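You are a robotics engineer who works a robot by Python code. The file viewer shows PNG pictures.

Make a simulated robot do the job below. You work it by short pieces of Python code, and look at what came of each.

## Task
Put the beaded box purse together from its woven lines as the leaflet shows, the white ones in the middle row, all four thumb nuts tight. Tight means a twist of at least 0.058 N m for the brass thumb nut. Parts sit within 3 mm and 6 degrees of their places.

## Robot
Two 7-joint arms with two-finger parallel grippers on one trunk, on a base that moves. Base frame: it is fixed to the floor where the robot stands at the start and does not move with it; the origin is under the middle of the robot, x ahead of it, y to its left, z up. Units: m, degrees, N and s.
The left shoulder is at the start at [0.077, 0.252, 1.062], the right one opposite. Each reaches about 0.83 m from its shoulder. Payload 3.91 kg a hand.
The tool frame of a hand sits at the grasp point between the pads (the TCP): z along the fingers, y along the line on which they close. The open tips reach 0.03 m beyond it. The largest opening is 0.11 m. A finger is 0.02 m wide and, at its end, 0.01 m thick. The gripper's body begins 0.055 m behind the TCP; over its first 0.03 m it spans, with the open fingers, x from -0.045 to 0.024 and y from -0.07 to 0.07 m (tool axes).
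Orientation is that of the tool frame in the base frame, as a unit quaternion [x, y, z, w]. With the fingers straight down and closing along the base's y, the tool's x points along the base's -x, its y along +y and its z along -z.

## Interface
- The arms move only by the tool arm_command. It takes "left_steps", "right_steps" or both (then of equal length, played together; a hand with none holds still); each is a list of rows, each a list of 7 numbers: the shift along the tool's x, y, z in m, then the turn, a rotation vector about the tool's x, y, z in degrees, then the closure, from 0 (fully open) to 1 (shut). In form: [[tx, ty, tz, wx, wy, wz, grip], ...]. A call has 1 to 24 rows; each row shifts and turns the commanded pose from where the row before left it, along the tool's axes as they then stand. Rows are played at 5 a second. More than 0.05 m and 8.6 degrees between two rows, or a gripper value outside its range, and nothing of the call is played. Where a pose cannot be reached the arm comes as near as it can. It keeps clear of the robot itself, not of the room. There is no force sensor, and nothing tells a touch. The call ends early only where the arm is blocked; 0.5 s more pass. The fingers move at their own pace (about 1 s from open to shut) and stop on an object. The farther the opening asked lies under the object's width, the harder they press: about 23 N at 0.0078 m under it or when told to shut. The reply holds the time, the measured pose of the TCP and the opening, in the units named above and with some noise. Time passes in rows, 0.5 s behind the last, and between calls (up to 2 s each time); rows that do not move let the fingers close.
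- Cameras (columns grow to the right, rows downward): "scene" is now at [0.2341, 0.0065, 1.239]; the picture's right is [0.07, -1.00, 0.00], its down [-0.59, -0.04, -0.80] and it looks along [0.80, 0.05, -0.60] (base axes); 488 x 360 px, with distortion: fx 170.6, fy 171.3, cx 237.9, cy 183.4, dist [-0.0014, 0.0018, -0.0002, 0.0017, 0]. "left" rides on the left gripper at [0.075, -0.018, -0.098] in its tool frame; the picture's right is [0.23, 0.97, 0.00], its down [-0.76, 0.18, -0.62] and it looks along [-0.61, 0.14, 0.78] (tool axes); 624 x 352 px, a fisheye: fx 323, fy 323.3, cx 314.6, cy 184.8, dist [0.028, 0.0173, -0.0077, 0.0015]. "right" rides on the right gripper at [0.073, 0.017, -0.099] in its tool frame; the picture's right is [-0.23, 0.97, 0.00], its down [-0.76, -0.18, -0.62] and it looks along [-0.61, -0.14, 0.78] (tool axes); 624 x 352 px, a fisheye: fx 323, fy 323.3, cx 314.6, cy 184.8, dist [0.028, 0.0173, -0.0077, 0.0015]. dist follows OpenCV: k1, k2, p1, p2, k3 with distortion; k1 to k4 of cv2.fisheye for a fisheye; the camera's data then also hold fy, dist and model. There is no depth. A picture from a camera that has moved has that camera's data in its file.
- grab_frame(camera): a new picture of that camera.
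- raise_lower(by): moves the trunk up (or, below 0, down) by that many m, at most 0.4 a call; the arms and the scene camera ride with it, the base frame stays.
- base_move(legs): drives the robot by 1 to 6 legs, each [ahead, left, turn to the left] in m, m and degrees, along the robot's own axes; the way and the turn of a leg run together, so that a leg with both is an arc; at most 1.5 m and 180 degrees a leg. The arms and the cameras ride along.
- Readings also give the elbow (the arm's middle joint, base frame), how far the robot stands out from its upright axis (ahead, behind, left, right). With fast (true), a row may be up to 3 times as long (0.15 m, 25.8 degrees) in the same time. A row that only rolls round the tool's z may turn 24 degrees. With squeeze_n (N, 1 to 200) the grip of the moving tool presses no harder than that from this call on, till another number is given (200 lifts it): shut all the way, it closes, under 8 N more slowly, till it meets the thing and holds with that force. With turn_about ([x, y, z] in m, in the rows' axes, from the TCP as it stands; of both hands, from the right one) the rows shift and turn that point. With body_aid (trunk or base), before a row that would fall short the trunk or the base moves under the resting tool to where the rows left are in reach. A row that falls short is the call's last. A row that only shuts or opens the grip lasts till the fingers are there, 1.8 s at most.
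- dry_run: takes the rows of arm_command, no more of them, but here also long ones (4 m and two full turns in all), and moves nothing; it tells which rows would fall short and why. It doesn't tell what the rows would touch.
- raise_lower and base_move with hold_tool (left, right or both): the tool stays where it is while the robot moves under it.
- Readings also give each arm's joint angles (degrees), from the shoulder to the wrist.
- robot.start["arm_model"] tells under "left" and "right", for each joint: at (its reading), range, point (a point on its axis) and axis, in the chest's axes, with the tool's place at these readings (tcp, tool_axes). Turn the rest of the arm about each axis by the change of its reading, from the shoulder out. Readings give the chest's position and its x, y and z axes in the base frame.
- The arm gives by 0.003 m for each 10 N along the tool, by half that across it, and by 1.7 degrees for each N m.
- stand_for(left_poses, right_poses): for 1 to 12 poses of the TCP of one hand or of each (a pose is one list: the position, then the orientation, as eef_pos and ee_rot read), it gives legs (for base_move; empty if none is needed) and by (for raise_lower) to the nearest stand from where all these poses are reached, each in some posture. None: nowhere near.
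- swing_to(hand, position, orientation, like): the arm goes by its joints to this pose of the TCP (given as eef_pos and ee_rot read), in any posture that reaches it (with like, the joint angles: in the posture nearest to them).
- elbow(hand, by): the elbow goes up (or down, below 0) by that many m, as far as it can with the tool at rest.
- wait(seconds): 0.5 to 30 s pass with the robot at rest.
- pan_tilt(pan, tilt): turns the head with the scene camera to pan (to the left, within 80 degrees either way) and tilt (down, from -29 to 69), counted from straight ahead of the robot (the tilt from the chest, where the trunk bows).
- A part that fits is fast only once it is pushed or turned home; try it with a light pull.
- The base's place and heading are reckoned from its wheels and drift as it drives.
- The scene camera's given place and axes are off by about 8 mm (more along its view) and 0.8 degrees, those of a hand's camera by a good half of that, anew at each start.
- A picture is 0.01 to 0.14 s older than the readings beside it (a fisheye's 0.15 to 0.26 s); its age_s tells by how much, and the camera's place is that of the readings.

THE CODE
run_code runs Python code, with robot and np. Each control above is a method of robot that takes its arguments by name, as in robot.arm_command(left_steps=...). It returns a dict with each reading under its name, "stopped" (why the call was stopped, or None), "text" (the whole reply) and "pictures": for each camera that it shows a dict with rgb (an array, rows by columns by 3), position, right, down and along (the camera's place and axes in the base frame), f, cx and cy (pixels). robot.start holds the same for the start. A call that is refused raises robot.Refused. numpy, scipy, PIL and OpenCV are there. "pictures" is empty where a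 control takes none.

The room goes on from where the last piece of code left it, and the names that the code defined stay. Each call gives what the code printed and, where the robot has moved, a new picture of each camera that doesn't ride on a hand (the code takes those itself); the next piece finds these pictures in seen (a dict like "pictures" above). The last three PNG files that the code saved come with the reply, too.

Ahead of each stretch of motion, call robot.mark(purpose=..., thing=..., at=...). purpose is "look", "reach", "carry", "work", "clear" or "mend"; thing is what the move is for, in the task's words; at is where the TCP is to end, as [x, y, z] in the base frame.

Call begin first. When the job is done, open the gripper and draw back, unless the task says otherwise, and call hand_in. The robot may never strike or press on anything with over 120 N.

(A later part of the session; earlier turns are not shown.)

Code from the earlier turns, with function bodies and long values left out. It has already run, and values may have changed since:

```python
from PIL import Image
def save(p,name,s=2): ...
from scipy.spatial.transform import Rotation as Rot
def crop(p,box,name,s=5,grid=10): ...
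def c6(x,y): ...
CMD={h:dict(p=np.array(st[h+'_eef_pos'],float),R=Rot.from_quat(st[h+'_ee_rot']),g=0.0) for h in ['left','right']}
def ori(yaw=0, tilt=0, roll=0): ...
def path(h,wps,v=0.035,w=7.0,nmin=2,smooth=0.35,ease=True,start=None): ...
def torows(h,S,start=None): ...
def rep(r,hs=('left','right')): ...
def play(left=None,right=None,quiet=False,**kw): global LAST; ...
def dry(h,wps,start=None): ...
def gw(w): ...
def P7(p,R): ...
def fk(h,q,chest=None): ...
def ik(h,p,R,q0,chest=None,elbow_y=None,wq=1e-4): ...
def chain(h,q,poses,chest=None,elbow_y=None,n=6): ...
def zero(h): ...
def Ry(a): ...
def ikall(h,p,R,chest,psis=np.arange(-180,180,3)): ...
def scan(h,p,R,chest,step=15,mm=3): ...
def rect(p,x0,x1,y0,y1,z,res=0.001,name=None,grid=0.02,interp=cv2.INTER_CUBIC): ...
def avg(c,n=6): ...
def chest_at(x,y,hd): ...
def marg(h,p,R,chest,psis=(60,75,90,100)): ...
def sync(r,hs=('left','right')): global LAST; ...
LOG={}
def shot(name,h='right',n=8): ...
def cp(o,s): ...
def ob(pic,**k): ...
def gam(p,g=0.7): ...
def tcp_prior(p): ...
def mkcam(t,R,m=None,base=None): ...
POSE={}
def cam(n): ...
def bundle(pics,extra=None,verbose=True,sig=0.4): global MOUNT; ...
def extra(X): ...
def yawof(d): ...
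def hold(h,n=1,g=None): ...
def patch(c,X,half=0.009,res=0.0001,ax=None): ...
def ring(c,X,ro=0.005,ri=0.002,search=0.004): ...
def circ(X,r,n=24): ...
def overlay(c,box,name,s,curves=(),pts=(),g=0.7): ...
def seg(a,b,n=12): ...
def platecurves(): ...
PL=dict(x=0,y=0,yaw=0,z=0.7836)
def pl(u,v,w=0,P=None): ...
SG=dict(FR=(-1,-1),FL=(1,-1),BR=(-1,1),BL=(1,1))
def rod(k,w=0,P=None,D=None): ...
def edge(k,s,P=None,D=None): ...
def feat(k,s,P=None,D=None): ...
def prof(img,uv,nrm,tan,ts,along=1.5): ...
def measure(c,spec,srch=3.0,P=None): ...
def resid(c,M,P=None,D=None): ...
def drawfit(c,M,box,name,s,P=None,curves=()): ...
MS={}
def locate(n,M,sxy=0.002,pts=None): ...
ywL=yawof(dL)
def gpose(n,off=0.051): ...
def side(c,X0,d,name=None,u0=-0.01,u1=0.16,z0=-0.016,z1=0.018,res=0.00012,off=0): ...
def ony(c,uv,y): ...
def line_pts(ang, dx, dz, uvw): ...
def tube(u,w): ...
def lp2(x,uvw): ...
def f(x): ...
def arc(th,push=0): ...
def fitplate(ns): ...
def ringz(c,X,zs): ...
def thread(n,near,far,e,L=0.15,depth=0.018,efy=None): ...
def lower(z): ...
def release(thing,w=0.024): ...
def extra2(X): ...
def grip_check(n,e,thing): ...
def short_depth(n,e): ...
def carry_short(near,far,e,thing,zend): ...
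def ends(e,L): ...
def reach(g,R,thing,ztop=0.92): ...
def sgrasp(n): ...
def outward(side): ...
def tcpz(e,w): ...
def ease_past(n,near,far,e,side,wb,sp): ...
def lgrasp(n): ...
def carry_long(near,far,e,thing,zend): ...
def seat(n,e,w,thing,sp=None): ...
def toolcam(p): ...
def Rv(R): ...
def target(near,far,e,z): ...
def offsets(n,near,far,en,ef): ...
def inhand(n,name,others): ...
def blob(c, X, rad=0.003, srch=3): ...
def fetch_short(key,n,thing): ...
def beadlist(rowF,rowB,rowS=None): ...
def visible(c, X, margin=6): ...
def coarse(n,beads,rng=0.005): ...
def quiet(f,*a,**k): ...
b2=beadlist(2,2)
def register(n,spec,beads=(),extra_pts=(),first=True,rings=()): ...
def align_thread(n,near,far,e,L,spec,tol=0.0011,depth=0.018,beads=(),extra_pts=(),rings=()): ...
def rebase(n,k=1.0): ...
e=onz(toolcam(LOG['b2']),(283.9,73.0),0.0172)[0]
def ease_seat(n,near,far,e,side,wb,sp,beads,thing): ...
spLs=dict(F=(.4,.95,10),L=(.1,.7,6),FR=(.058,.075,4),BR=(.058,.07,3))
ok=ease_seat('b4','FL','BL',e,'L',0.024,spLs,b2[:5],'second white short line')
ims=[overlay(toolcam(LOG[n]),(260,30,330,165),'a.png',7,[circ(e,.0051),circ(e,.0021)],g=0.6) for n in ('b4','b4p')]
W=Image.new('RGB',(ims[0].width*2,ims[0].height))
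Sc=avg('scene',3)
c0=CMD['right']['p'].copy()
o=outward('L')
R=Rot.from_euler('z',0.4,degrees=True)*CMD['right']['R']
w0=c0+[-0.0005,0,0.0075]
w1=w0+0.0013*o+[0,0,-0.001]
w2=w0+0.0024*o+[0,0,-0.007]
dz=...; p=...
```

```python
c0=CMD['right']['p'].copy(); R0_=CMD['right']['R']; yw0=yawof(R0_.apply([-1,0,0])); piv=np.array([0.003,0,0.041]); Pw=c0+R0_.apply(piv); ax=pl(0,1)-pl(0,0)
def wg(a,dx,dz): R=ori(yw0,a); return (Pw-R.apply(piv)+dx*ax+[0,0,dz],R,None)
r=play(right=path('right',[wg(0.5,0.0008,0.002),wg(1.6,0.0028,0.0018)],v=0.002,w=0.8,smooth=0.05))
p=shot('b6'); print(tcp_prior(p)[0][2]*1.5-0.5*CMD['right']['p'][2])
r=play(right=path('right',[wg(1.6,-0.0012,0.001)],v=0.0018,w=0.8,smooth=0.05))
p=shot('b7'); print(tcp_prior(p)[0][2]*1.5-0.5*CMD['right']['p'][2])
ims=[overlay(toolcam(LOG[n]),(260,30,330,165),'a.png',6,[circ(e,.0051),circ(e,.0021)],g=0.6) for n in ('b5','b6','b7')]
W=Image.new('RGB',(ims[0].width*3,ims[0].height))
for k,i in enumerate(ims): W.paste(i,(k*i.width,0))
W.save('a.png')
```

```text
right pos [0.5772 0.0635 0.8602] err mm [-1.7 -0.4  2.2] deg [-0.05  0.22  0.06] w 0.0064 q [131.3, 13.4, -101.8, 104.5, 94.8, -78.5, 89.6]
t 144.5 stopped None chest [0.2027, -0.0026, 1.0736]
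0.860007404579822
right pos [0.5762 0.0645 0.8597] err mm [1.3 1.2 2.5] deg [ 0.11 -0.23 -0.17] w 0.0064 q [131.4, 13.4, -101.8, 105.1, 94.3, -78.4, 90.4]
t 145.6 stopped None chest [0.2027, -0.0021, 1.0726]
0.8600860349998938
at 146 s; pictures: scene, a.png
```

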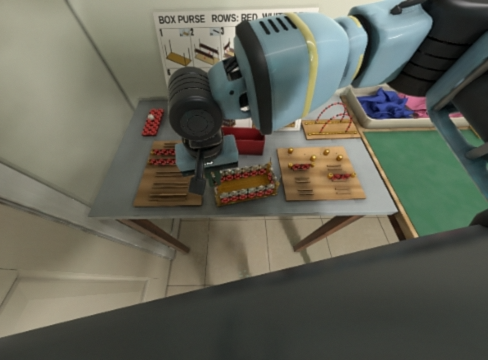

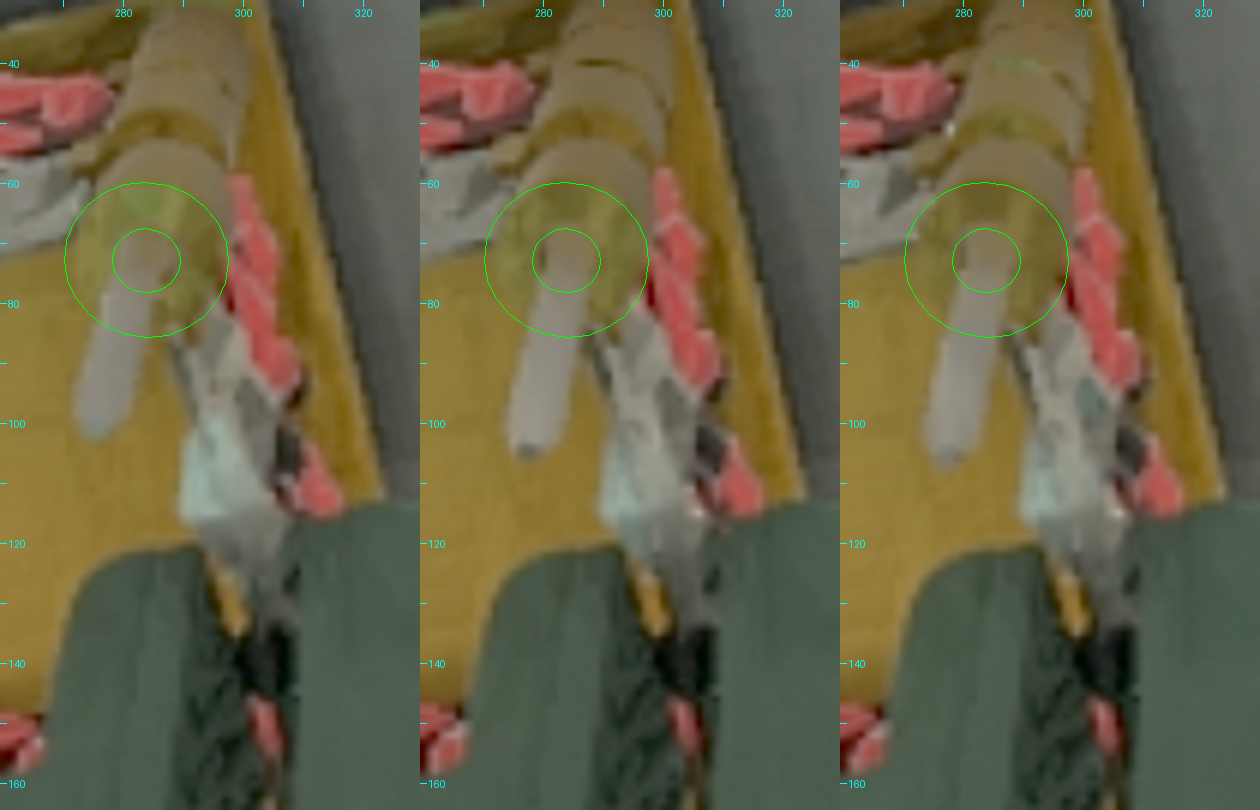

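```python
c0=CMD['right']['p'].copy(); R0_=CMD['right']['R']; o=outward('L')
Z=lambda a: Rot.from_euler('z',a,degrees=True)*R0_
w0=c0+0.0010*ax+[0,0,0.0036]; w1=w0+0.0022*o; w2=w0+0.0036*o+[0,0,-0.0052]
r=play(right=path('right',[(w0,None,None),(w1,Z(1.4),None),(w2,Z(2.0),None)],v=0.0018,w=1,smooth=0.05))
p=shot('b8'); zz=tcp_prior(p)[0][2]*1.5-0.5*CMD['right']['p'][2]; print(zz)
save(gam(p),'a.png')
```

```text
right pos [0.5755 0.0647 0.8598] err mm [ 0.2 -2.3  4.2] deg [ 0.08 -0.12 -0.34] w 0.0064 q [132.0, 13.0, -102.3, 104.8, 94.8, -77.8, 88.6]
t 147.4 stopped None chest [0.2013, -0.0028, 1.0731]
0.860240339090654
at 147 s; pictures: scene, a.png
```

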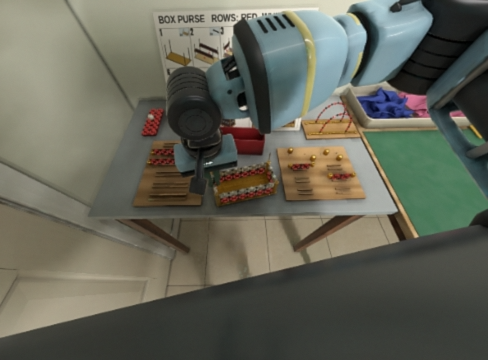

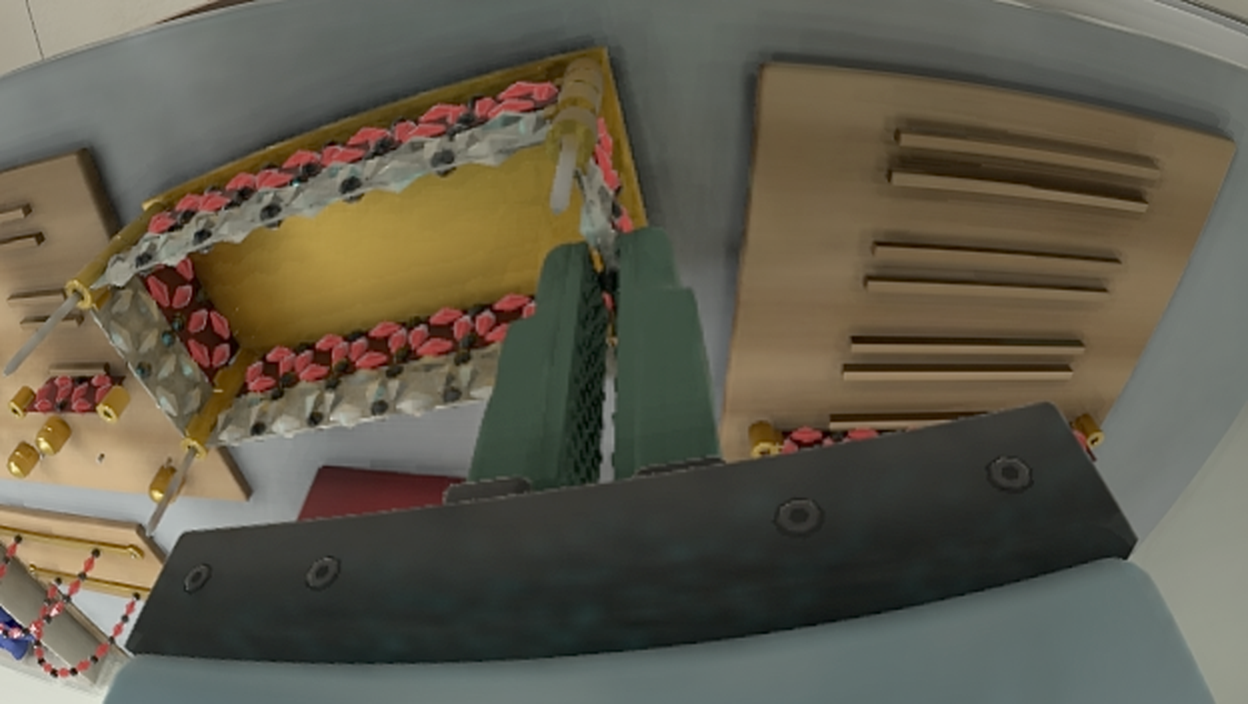

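```python
PL['yaw']+=1.0; PL['y']+=0.004
register('b8',spLs,b2[:5]); rebase('b8'); register('b8',spLs,b2[:5]); dt,Rz=offsets('b8','FL','BL',*ends(e,0.064))
c0=CMD['right']['p'].copy(); R0_=CMD['right']['R']; yw0=yawof(R0_.apply([-1,0,0]))+np.clip(Rz.as_rotvec(degrees=True)[2],-1,1); o=outward('L'); ax=pl(0,1)-pl(0,0)
piv=np.array([0.003,0,0.023]); Pw=c0+R0_.apply(piv)
def wg(a,dx,dy,dz): R=ori(yw0,a); return (Pw-R.apply(piv)+dx*ax+dy*o+[0,0,dz],R,None)
r=play(right=path('right',[wg(1.0,0,-0.001,0.0052),wg(-2.0,0,-0.0002,0.006),wg(-2.0,0,0.0006,0.001)],v=0.002,w=1.2,smooth=0.05))
p=shot('b9'); zz=tcp_prior(p)[0][2]*1.5-0.5*CMD['right']['p'][2]; print(zz,CMD['right']['p'])
crop(gam(p,0.6),(240,10,380,170),'a.png',5)
```

```text
coarse 5 beads [37.2635  0.0015 -0.0025 -1.    ]
b8 pose-cmd mm [ 0.26 -2.85  3.71] deg [ 0.05 -0.29 -1.51] yaw sd 0.08 res {'BR': (0.19, 3), 'F': (-0.12, 10), 'FR': (-0.25, 4), 'L': (-0.02, 6)}
  pts [[0.0, -0.2], [-0.4, 0.0], [-0.6, -0.8], [-0.8, -1.0], [-0.8, -1.4]]
plate {'x': 0.5874, 'y': -0.0084, 'yaw': 101.3301, 'z': 0.7836}
coarse 5 beads [37.5534  0.0005 -0.0005  0.5   ]
b8 pose-cmd mm [-0.18 -1.12  3.57] deg [ 0.06 -0.26 -0.25] yaw sd 0.08 res {'BR': (0.11, 3), 'F': (-0.12, 10), 'FR': (-0.33, 4), 'L': (0.05, 6)}
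  pts [[-0.0, -0.3], [-0.6, -0.1], [-0.6, -0.8], [-0.8, -1.0], [-0.9, -1.4]]
rod-eyelet mm: near [-0.11 -0.18 37.74] far [-0.03 -0.4  35.66] corr [-0.07 -0.3 ] yaw -0.21
right pos [0.5766 0.0671 0.8575] err mm [-0.  -0.8  1.1] deg [ 0.35 -0.24 -0.14] w 0.0064 q [130.5, 12.6, -101.5, 102.0, 97.8, -78.9, 85.5]
t 149.7 stopped None chest [0.2017, -0.0025, 1.073]
0.8579637452494534 [0.5766 0.0679 0.8564]
at 150 s; pictures: scene, a.png
```

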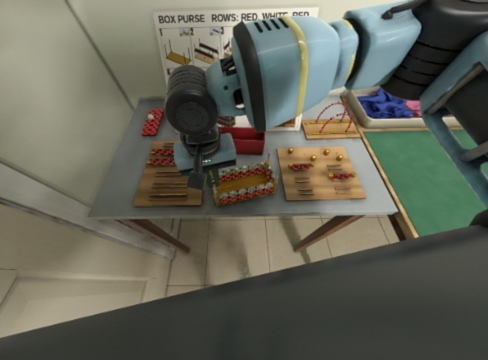

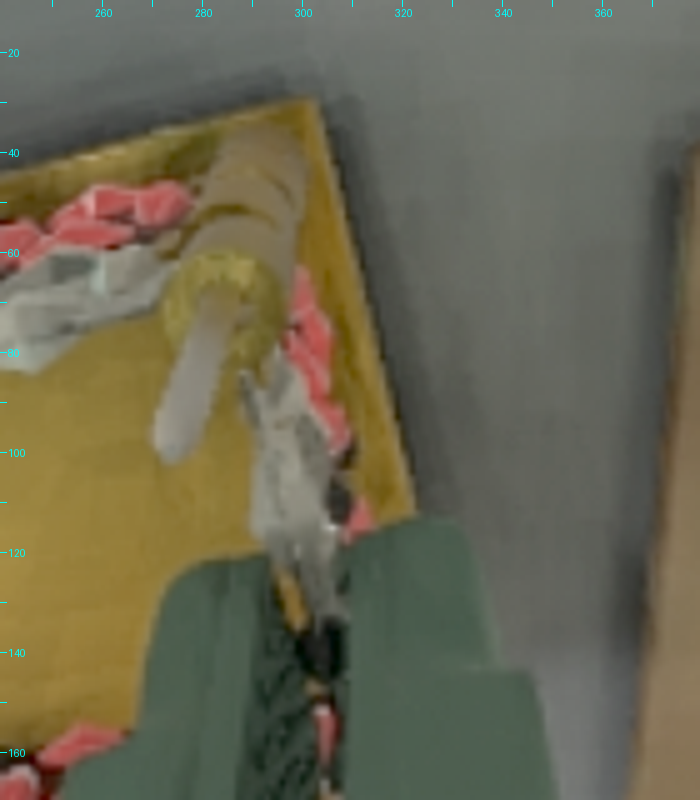

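```python
robot.mark(purpose='carry',thing='second white short line',at=[0.5766,0.0679,0.849])
c0=CMD['right']['p'].copy(); c0[2]=0.8485
r=play(right=path('right',[(c0,None,None)],v=0.003)); p=shot('b10'); dz=(tcp_prior(p)[0][2]-c0[2])*1.5; print(dz)
if dz<0.004:
    release('second white short line'); p=shot('b11')
save(gam(p),'a.png')
```

```text
right pos [0.5763 0.0677 0.8515] err mm [-0.3 -0.2  3. ] deg [-0.18  0.4  -0.12] w 0.0064 q [129.8, 12.3, -101.8, 101.3, 97.7, -78.9, 85.2]
t 151.0 stopped None chest [0.2015, -0.0024, 1.0731]
0.0030646339093414743
at 152 s; pictures: scene, a.png
```

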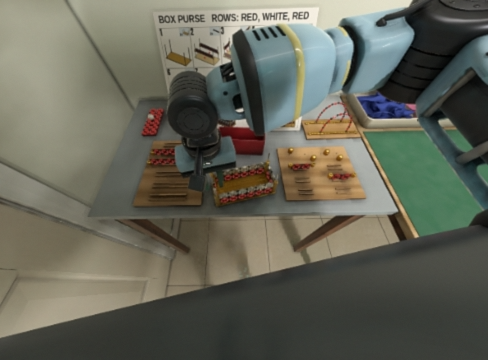

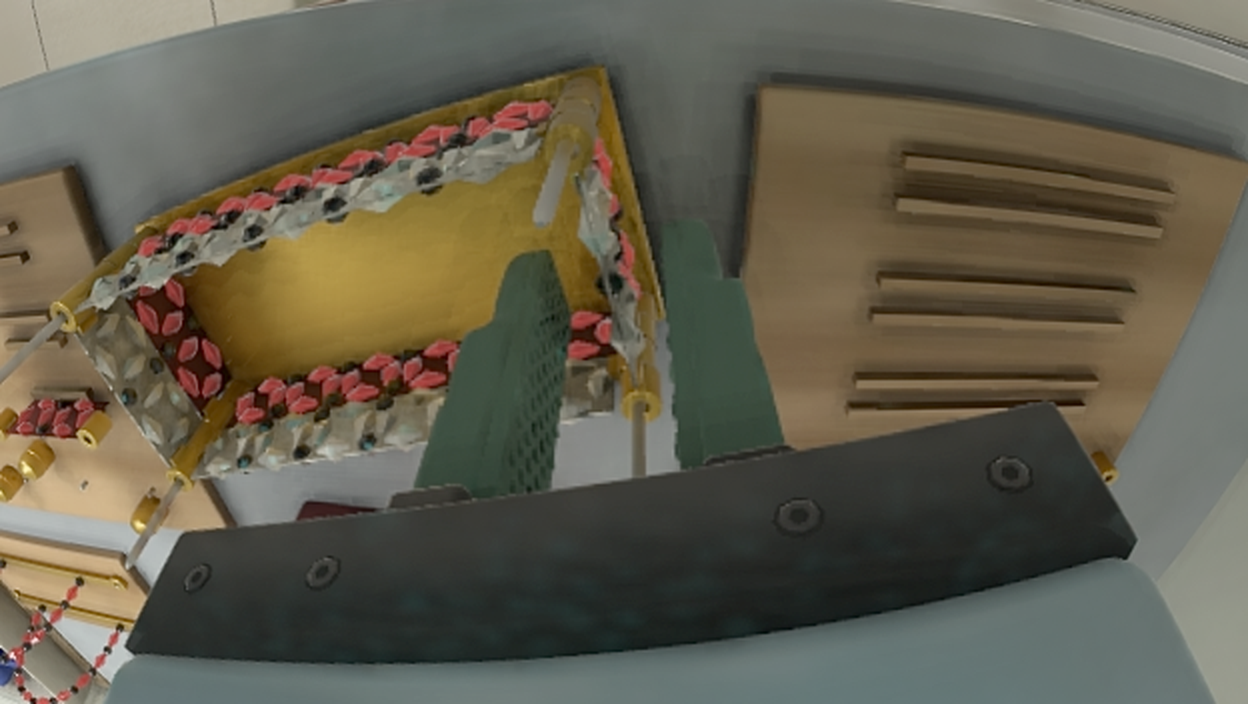

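```python
register('b11',dict(F=(.3,.95,10),L=(.1,.7,6),BL=(.055,.07,4),BR=(.058,.07,3)),b2[:5]); rebase('b11'); register('b11',dict(F=(.3,.95,10),L=(.1,.7,6),BL=(.055,.07,4),BR=(.058,.07,3)),b2[:5])
overlay(cam('b11'),(20,30,350,260),'b.png',4,[circ(rod(k,0.048),.0051) for k in SG])
def fetch_long(key,n,others,thing):
    reach(lgrasp(key)+[0,0.0006,0],ori(ywL),thing)
    shot(n+'0'); e=inhand(n+'0',key,others)
    if abs(e[1])>0.0014 or e[0]<0.0535:
        play(right=path('right',[(CMD['right']['p']+CMD['right']['R'].apply([e[0]-0.0552,e[1]*0.9,0]),None,gw(0.019))],v=0.006),quiet=True); e=np.array([0.055,0,e[2]])
    return grip_check(n,e,thing)
e=fetch_long('L4n','c1',['L5n'],'third red long line')
carry_long('FR','FL',e,'third red long line',0.872)
p=shot('c2'); e2,uv=ring(toolcam(p),e,search=0.003); print(e2-e)
spF=dict(F=(.1,.52,9),BR=(.058,.078,6),R=(.6,.95,4))
register('c2',spF,b2,rings=[('BR',0.048)]); offsets('c2','FR','FL',*ends(e,0.15))
drawfit(cam('c2'),MS['c2'],(140,0,350,180),'a.png',6,curves=[circ(rod('BR',.048),.0051)])
```

```text
coarse 5 beads [36.967   0.001  -0.0015  0.    ]
b11 pose-cmd mm [-0.34 -1.14  0.42] deg [-0.    0.02 -0.67] yaw sd 0.08 res {'BL': (0.07, 4), 'BR': (-0.29, 3), 'F': (-0.16, 10), 'L': (-0.45, 6)}
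  pts [[0.3, -0.5], [0.3, -0.6], [-0.2, -1.1], [-0.2, -1.2], [-0.7, -1.3]]
plate {'x': 0.5876, 'y': -0.0067, 'yaw': 101.8549, 'z': 0.7836}
coarse 5 beads [37.2247  0.0005 -0.      0.5   ]
b11 pose-cmd mm [-0.79  0.46  0.37] deg [-0.01  0.02 -0.15] yaw sd 0.08 res {'BL': (0.1, 4), 'BR': (-0.32, 3), 'F': (-0.13, 10), 'L': (-0.49, 6)}
  pts [[0.4, -0.5], [0.1, -0.4], [-0.2, -1.2], [-0.2, -1.2], [-0.5, -1.5]]
right pos [0.6753 0.1741 0.8244] err mm [ 0.6  1.7 -0.1] deg [-0.16 -0.16 -0.26] w 0.0241 q [120.5, -8.9, -97.4, 56.5, 92.5, -83.3, -13.1]
t 155.0 stopped None chest [0.2013, -0.0024, 1.0752]
c10 pose-cmd mm [-0.05  1.73 -0.2 ] deg [-0.12 -0.06 -0.12] yaw sd 0.3 res {}
  pts [[0.2, -0.1], [-0.1, 0.0]]
eyelet top in hand [ 0.0565 -0.      0.028 ]
open: eyelet in hand [0.0565 0.0001 0.028 ]
width 0.0063
right pos [0.6731 0.1725 0.8435] err mm [-1.6  0.1  1. ] deg [-0.16  0.    0.23] w 0.0062 q [123.1, -8.4, -97.8, 57.6, 95.0, -83.9, -13.2]
t 157.2 stopped None chest [0.202, -0.0022, 1.0738]
shut [ 0.0565 -0.0003  0.028 ] lifted [ 0.0565 -0.0003  0.028 ] shift px [0. 0.] iou 0.85
right pos [ 0.5577 -0.0321  0.9182] err mm [-2.  -0.7  0.6] deg [-0.   -0.    0.07] w 0.0062 q [132.1, 31.0, -91.8, 120.8, 98.8, -88.6, -2.5]
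t 160.2 stopped None chest [0.2015, -0.0016, 1.0718]
[-0.0002 -0.0004  0.    ]
coarse 5 beads [29.8482  0.002   0.0005  0.    ]
c2 pose-cmd mm [ 0.07 -1.01  1.57] deg [ 0.03 -0.02  0.01] yaw sd 0.21 res {'BR': (-0.01, 6), 'F': (0.06, 9), 'R': (0.1, 3)}
  pts [[1.2, 0.4], [1.0, 0.2], [-1.6, 2.0], [-1.4, 2.0], [-1.4, 2.0], [-1.6, 1.2], [0.5, 0.4]]
rod-eyelet mm: near [  0.     0.92 -12.54] far [  0.48   1.02 -12.62] corr [0.18 0.96] yaw -0.19
at 160 s; pictures: scene, b.png, a.png
```

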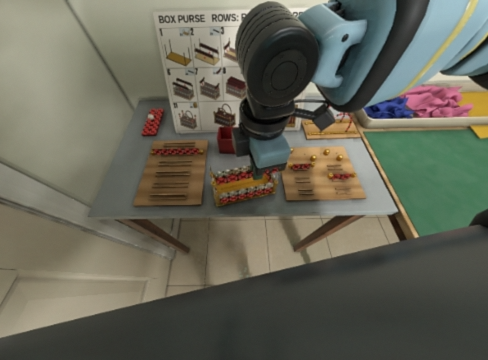

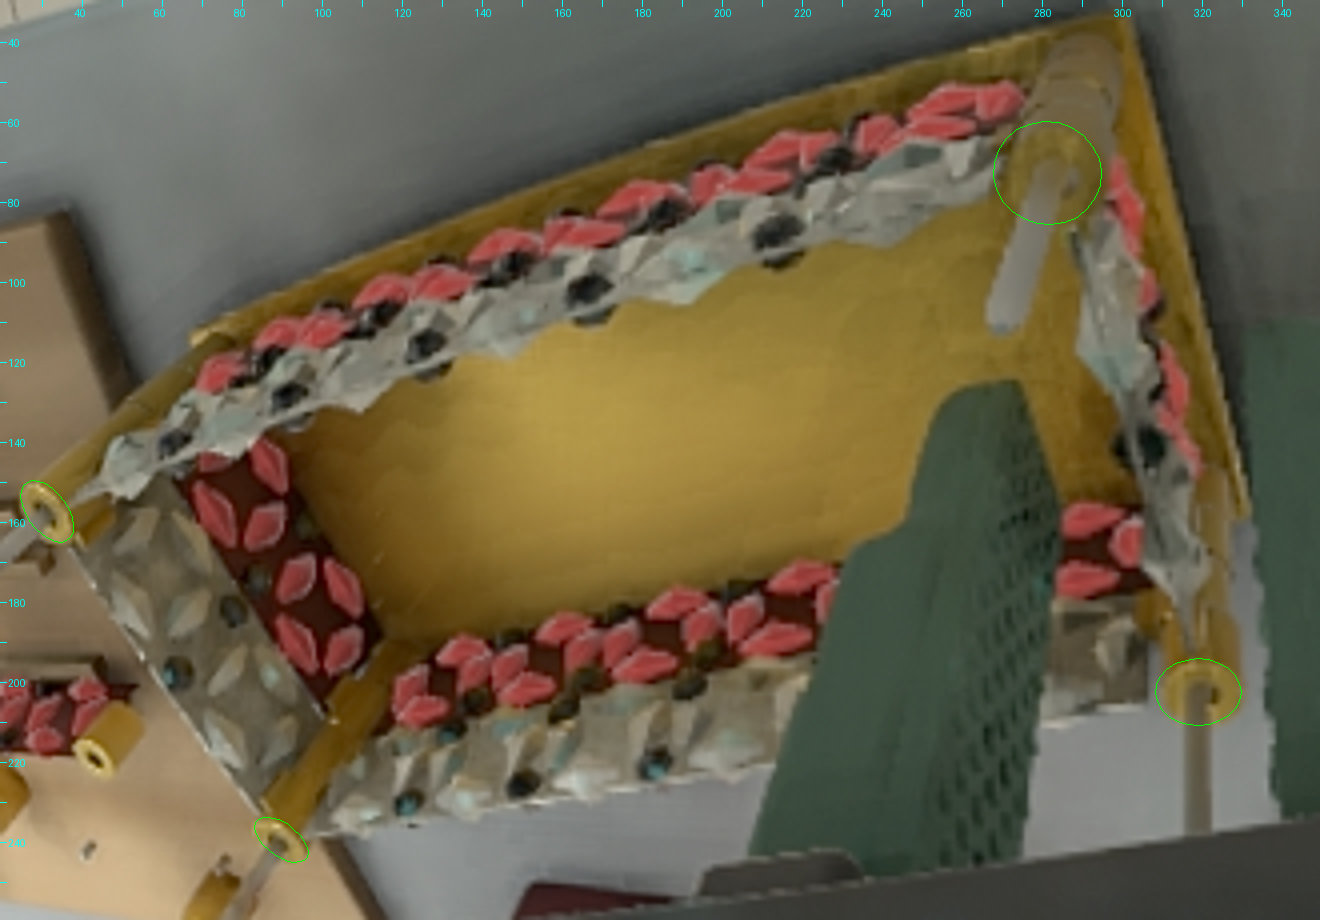

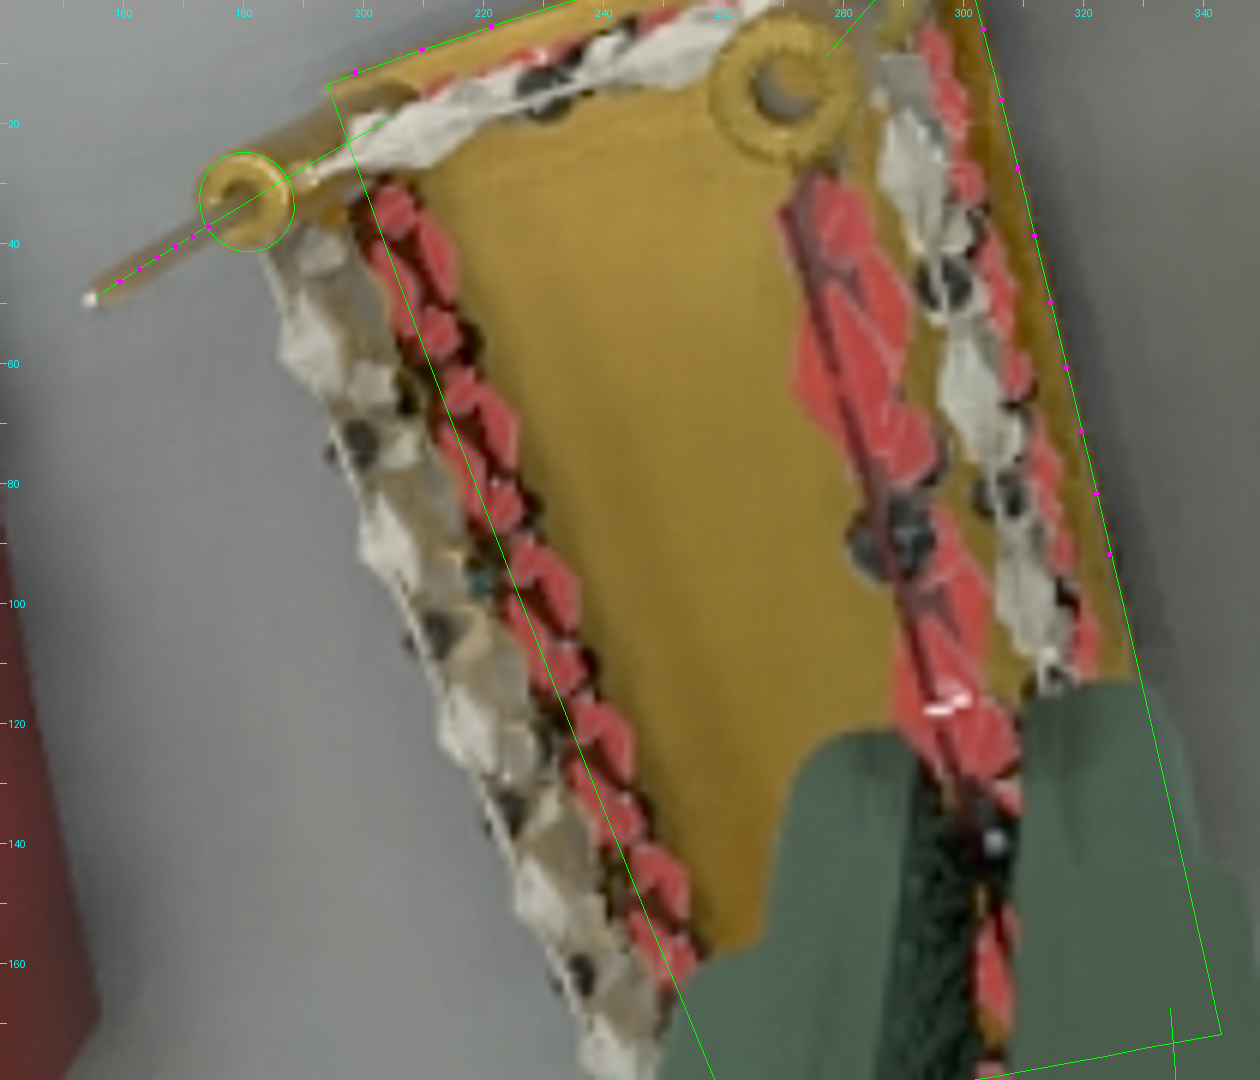

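```python
p=align_thread('c2','FR','FL',e,0.15,spF,beads=b2[:5],rings=[('BR',0.048)])
crop(gam(p),(200,0,350,180),'a.png',5); Sc=avg('scene',3); crop(gam(Sc),(195,135,305,215),'b.png',8); print(p['moved'],p['dz'])
```

```text
coarse 1 beads [29.1887  0.0015 -0.      0.    ]
c2 pose-cmd mm [ 0.08 -1.13  0.87] deg [ 0.02 -0.02  0.14] yaw sd 0.21 res {'BR': (-0.01, 6), 'F': (0.01, 9), 'R': (0.19, 3)}
  pts [[1.2, 1.0], [1.0, 0.8], [0.3, 0.6]]
rod-eyelet mm: near [ -0.12   1.02 -11.86] far [  0.68   1.19 -11.9 ] corr [0.18 1.09] yaw -0.31
c2+ pose-cmd mm [-0.66 -0.67  0.66] deg [-0.    0.06  0.37] yaw sd 0.2 res {'BR': (-0.04, 6), 'F': (0.0, 9), 'R': (0.09, 3)}
  pts [[1.0, 1.0], [1.4, 0.4], [0.3, 0.8]]
rod-eyelet mm: near [ 0.58 -0.49 -4.8 ] far [ 1.16 -0.37 -4.82] corr [ 0.79 -0.45] yaw -0.23
right pos [ 0.5595 -0.0304  0.8884] err mm [-1.2  0.4 -0.2] deg [-0.   -0.    0.13] w 0.0062 q [129.8, 30.6, -94.8, 120.8, 95.1, -85.9, -1.8]
t 162.7 stopped None chest [0.2015, -0.0017, 1.0714]
eyelet moved in hand mm [-0.2  0.   0. ]
scene pos sd mm [0. 0. 0.] img sd 0.5383216635237036
0.0001999999999999988 0.0001003274470849358
at 163 s; pictures: scene, a.png, b.png
```

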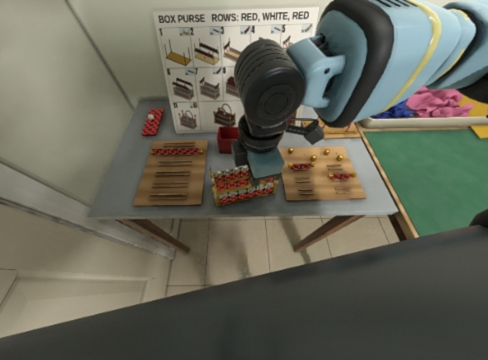

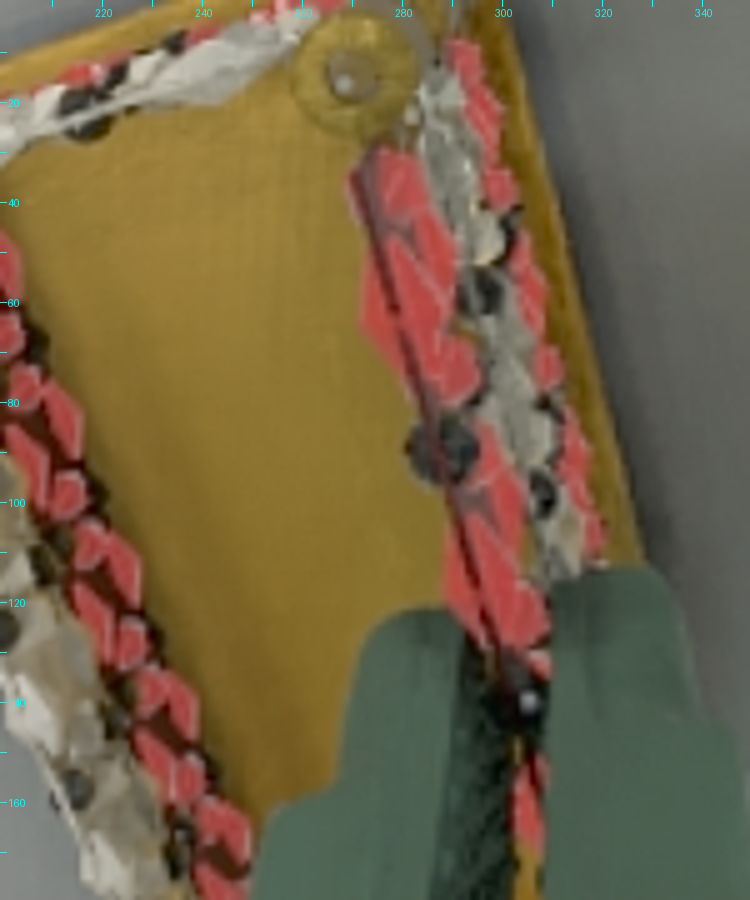

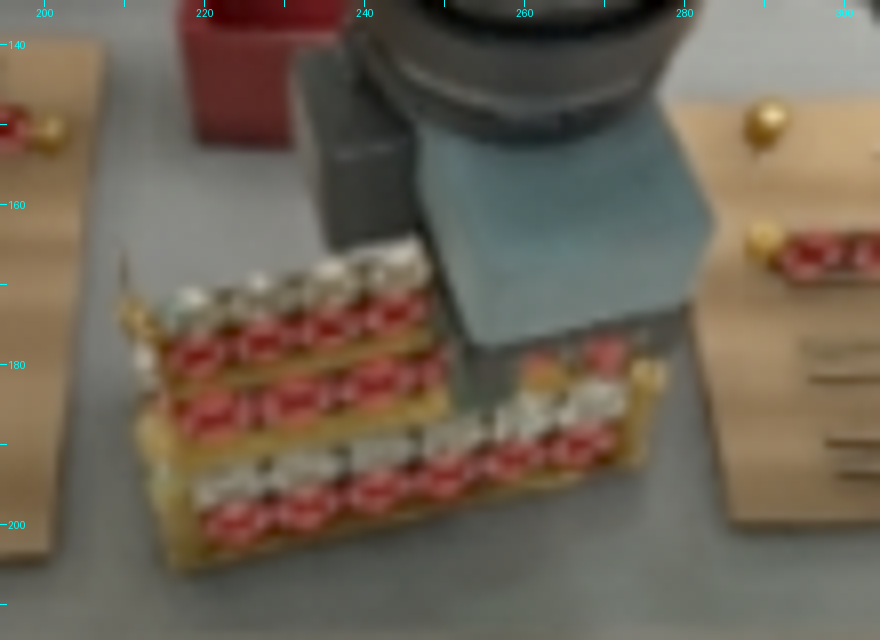

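```python
p=seat('c3',e,0.048,'third red long line'); crop(gam(shot('c3r')),(100,0,400,240),'b.png',3)
g=lgrasp('L5n'); r=dry('right',[(CMD['right']['p']+[0,0,0.04],None,None),([g[0]-0.02,g[1]-0.03,0.917],ori(ywL+2),None),([g[0],g[1],0.885],ori(ywL),None),(g,None,None),([g[0],g[1]-0.012,0.922],None,None)]); assert 'every' in r['text']
e=fetch_long('L5n','d1',[],'fourth red long line')
carry_long('BR','BL',e,'fourth red long line',0.872)
p=shot('d2'); e2,uv=ring(toolcam(p),e,search=0.003); print(e2-e)
drawfit(cam('d2'),[],(230,0,470,230),'a.png',5)
```

```text
right pos [ 0.5588 -0.03    0.8723] err mm [-1.9  0.8  0.1] deg [-0.   -0.    0.13] w 0.0062 q [128.1, 30.5, -96.0, 120.9, 92.8, -84.9, -1.6]
t 163.8 stopped None chest [0.2015, -0.0017, 1.0714]
dz mm 0.3 eyelet moved in hand mm [0.  0.1 0. ]
every row is in reach
right pos [0.7087 0.1722 0.8246] err mm [-3.   0.7  0.1] deg [-0.24 -0.08  0.07] w 0.0241 q [120.4, -12.3, -97.9, 44.0, 94.0, -83.7, -22.6]
t 167.6 stopped None chest [0.2014, -0.0018, 1.0722]
d10 pose-cmd mm [-1.13 -0.23  0.43] deg [-0.16 -0.03  0.06] yaw sd 0.58 res {}
  pts [[-0.0, -0.0]]
eyelet top in hand [ 0.0545 -0.0009  0.0287]
open: eyelet in hand [ 0.0545 -0.0009  0.0287]
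width 0.0063
right pos [0.7093 0.172  0.843 ] err mm [-2.4  0.5  0.5] deg [-0.24  0.08  0.07] w 0.0063 q [122.0, -12.2, -96.6, 44.3, 94.4, -85.4, -22.4]
t 169.8 stopped None chest [0.2015, -0.0017, 1.0722]
shut [ 0.0544 -0.0004  0.0287] lifted [ 0.0543 -0.0005  0.0287] shift px [-0.1798  0.3109] iou 0.88
right pos [ 0.6214 -0.0207  0.9176] err mm [-1.4 -0.3 -0.7] deg [0.14 0.18 0.  ] w 0.0063 q [130.8, 28.7, -92.7, 107.4, 97.9, -89.0, -13.6]
t 172.5 stopped None chest [0.2015, -0.0015, 1.075]
[0.0001 0.     0.    ]
at 172 s; pictures: scene, b.png, a.png
```

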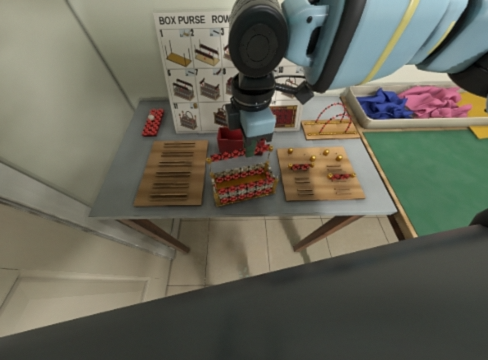

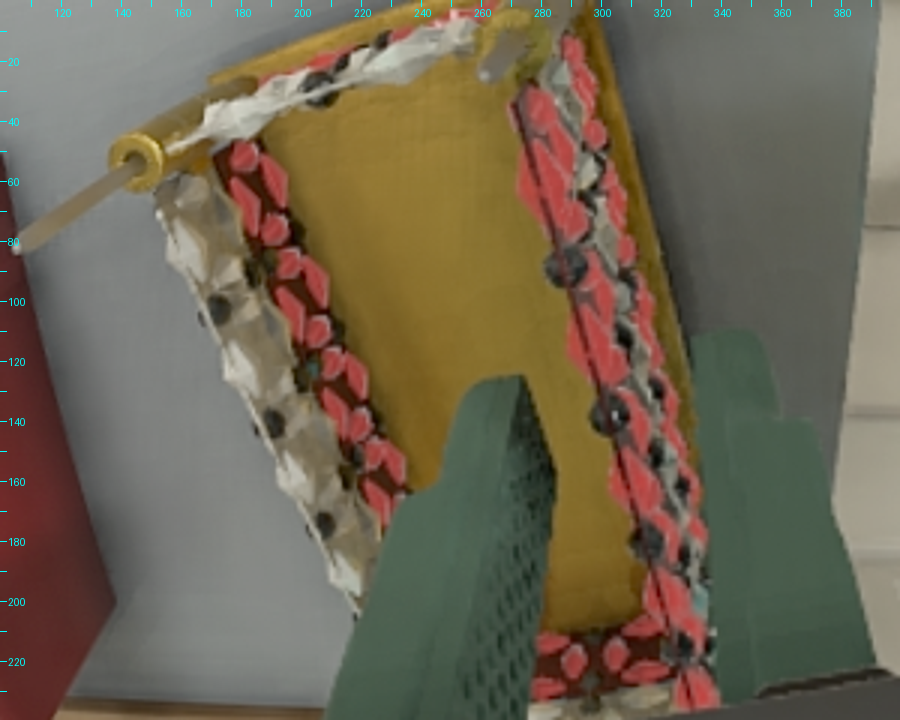

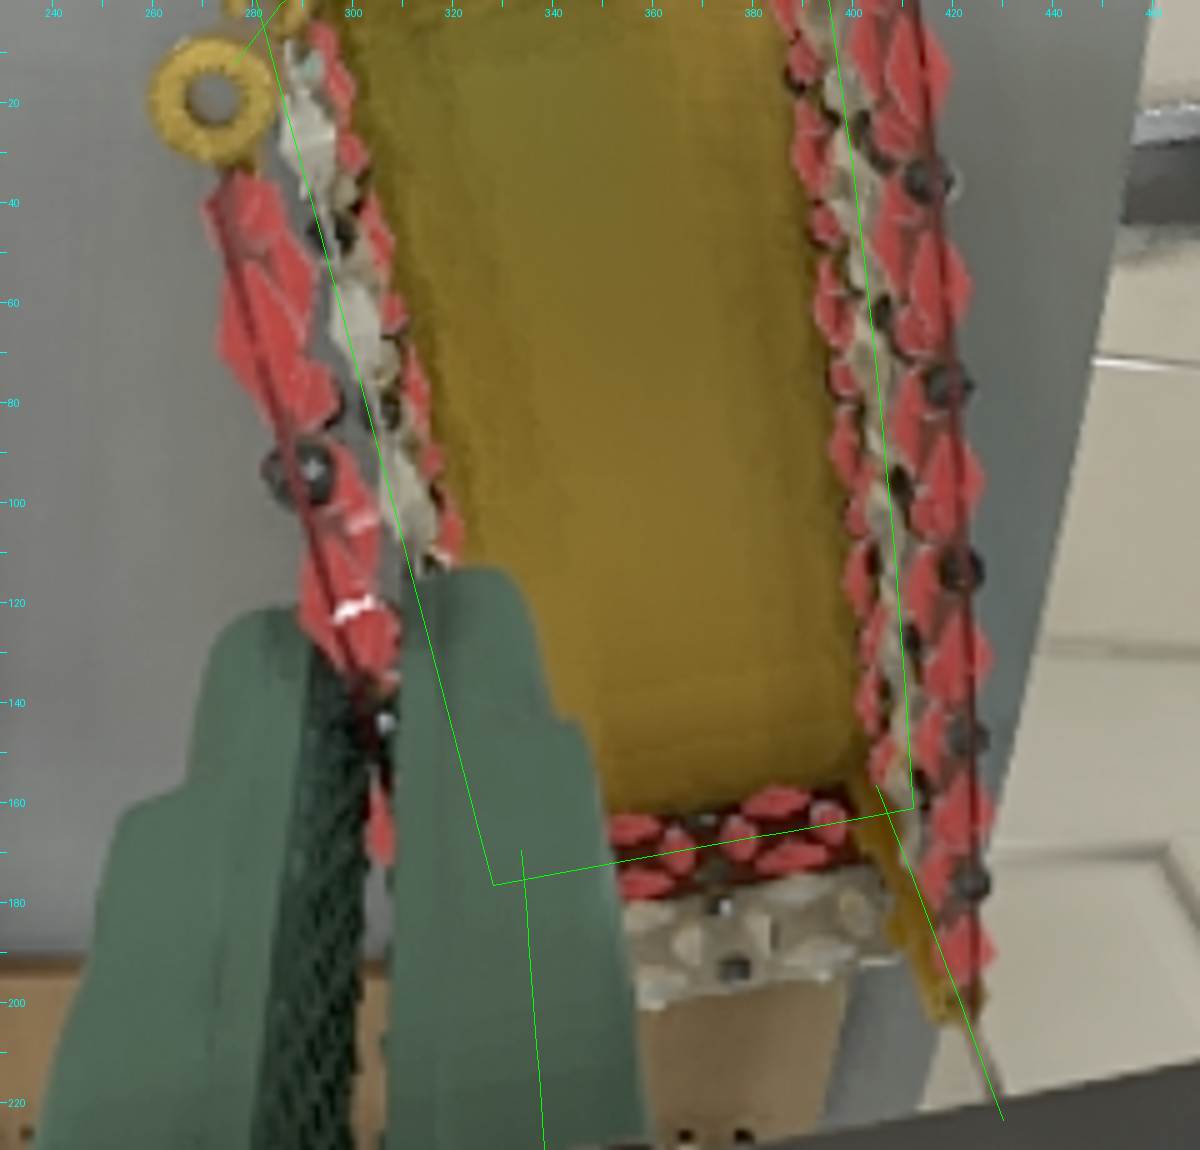

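```python
b3=beadlist(3,2)+[(.075,0,.0445)]
spB3=dict(FL=(.066,.077,5))
register('d2',spB3,b3); offsets('d2','BR','BL',*ends(e,0.15))
c=cam('d2'); drawfit(c,MS['d2'],(250,0,450,230),'a.png',5,curves=[circ(pl(*b),.003) for b in b3]+[circ(rod('BR',.048),.0051),circ(rod('FL',.06),.0051)])
```

```text
coarse 7 beads [29.5795 -0.001   0.0015  0.    ]
d2 pose-cmd mm [-1.42  1.3  -0.22] deg [ 0.09  0.14 -0.04] yaw sd 0.25 res {'FL': (0.01, 5)}
  pts [[-0.2, 0.0], [0.0, -0.2], [0.0, 0.0], [0.4, -0.4], [0.4, 0.0], [0.0, 0.8]]
rod-eyelet mm: near [  1.49  -1.45 -10.67] far [  2.08  -1.33 -10.98] corr [ 1.7  -1.41] yaw -0.23
at 172 s; pictures: a.png
```

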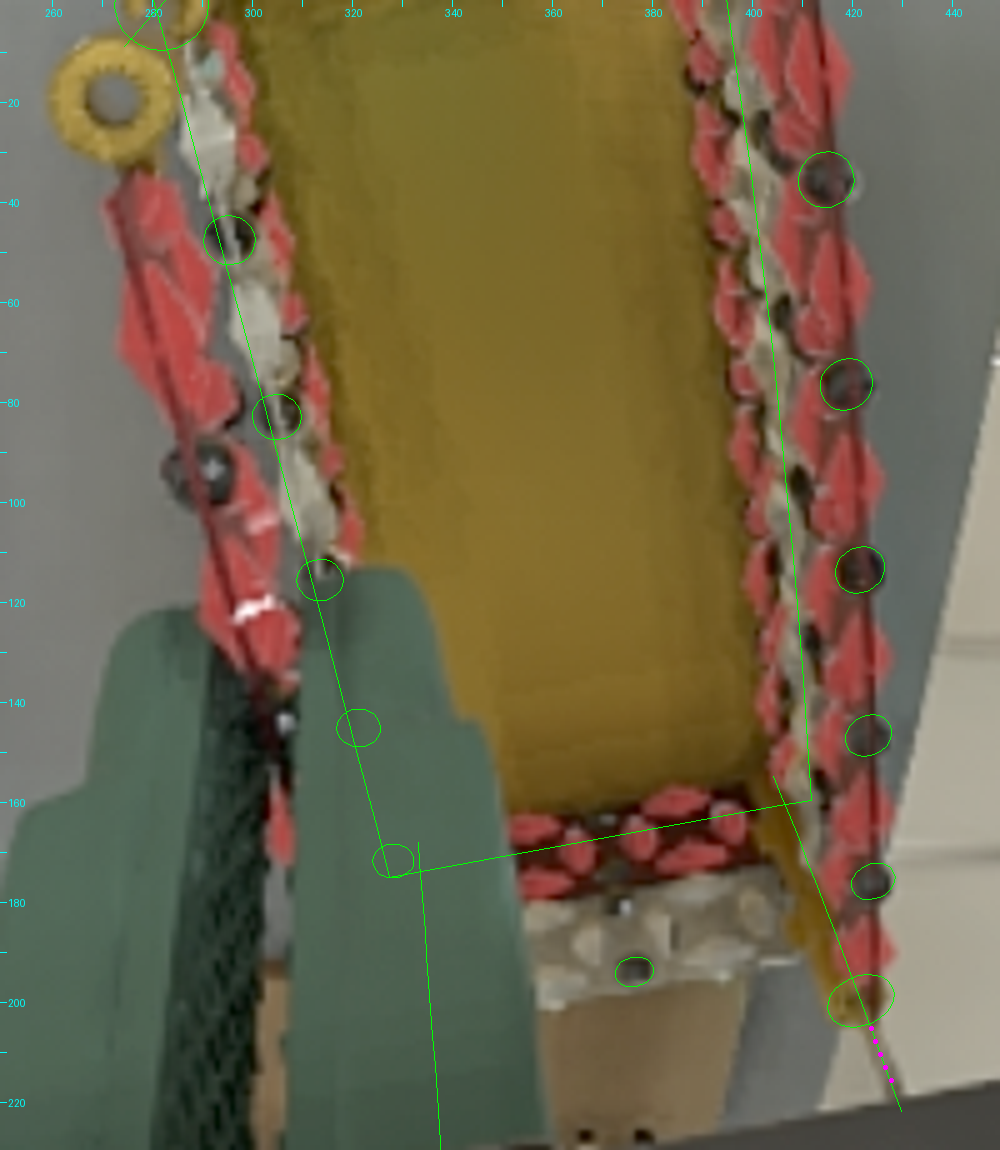

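```python
p=align_thread('d2','BR','BL',e,0.15,spB3,beads=b3)
crop(gam(p),(230,0,400,180),'a.png',5); Sc=avg('scene',3); crop(gam(Sc),(195,135,305,215),'b.png',8); print(p['moved'],p['dz'])
```

```text
coarse 7 beads [29.5795 -0.001   0.0015  0.    ]
d2 pose-cmd mm [-1.42  1.3  -0.22] deg [ 0.09  0.14 -0.04] yaw sd 0.25 res {'FL': (0.01, 5)}
  pts [[-0.2, 0.0], [0.0, -0.2], [0.0, 0.0], [0.4, -0.4], [0.4, 0.0], [0.0, 0.8]]
rod-eyelet mm: near [  1.49  -1.45 -10.67] far [  2.08  -1.33 -10.98] corr [ 1.7  -1.41] yaw -0.23
d2+ pose-cmd mm [-0.68 -0.2  -0.05] deg [0.12 0.13 0.25] yaw sd 0.19 res {'FL': (-0.06, 5)}
  pts [[0.2, -0.2], [0.2, -0.2], [0.6, -0.4], [0.2, -0.0], [0.4, -0.4], [-0.2, 0.6], [-0.8, 0.2], [-0.2, 0.6]]
rod-eyelet mm: near [-1.01  1.43 -5.14] far [-0.27  1.58 -5.52] corr [-0.75  1.48] yaw -0.29
d2++ pose-cmd mm [-0.27 -1.49 -0.1 ] deg [0.08 0.13 0.45] yaw sd 0.19 res {'FL': (0.04, 5)}
  pts [[0.1, -0.2], [0.1, -0.0], [0.4, -0.2], [0.6, -0.4], [0.6, -0.8], [-0.5, 0.7], [-0.6, 0.3], [-0.2, 0.8]]
rod-eyelet mm: near [-0.58  1.27 -4.99] far [-0.09  1.38 -5.26] corr [-0.4   1.31] yaw -0.19
right pos [ 0.6223 -0.0188  0.8913] err mm [-1.   0.2  2. ] deg [0.13 0.34 0.14] w 0.0063 q [128.1, 28.4, -94.2, 107.3, 94.8, -87.1, -12.9]
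t 175.4 stopped None chest [0.2016, -0.0015, 1.0749]
eyelet moved in hand mm [0. 0. 0.]
scene pos sd mm [0. 0. 0.] img sd 0.5382203608791623
0.0 0.001753593651312002
at 175 s; pictures: scene, a.png, b.png
```

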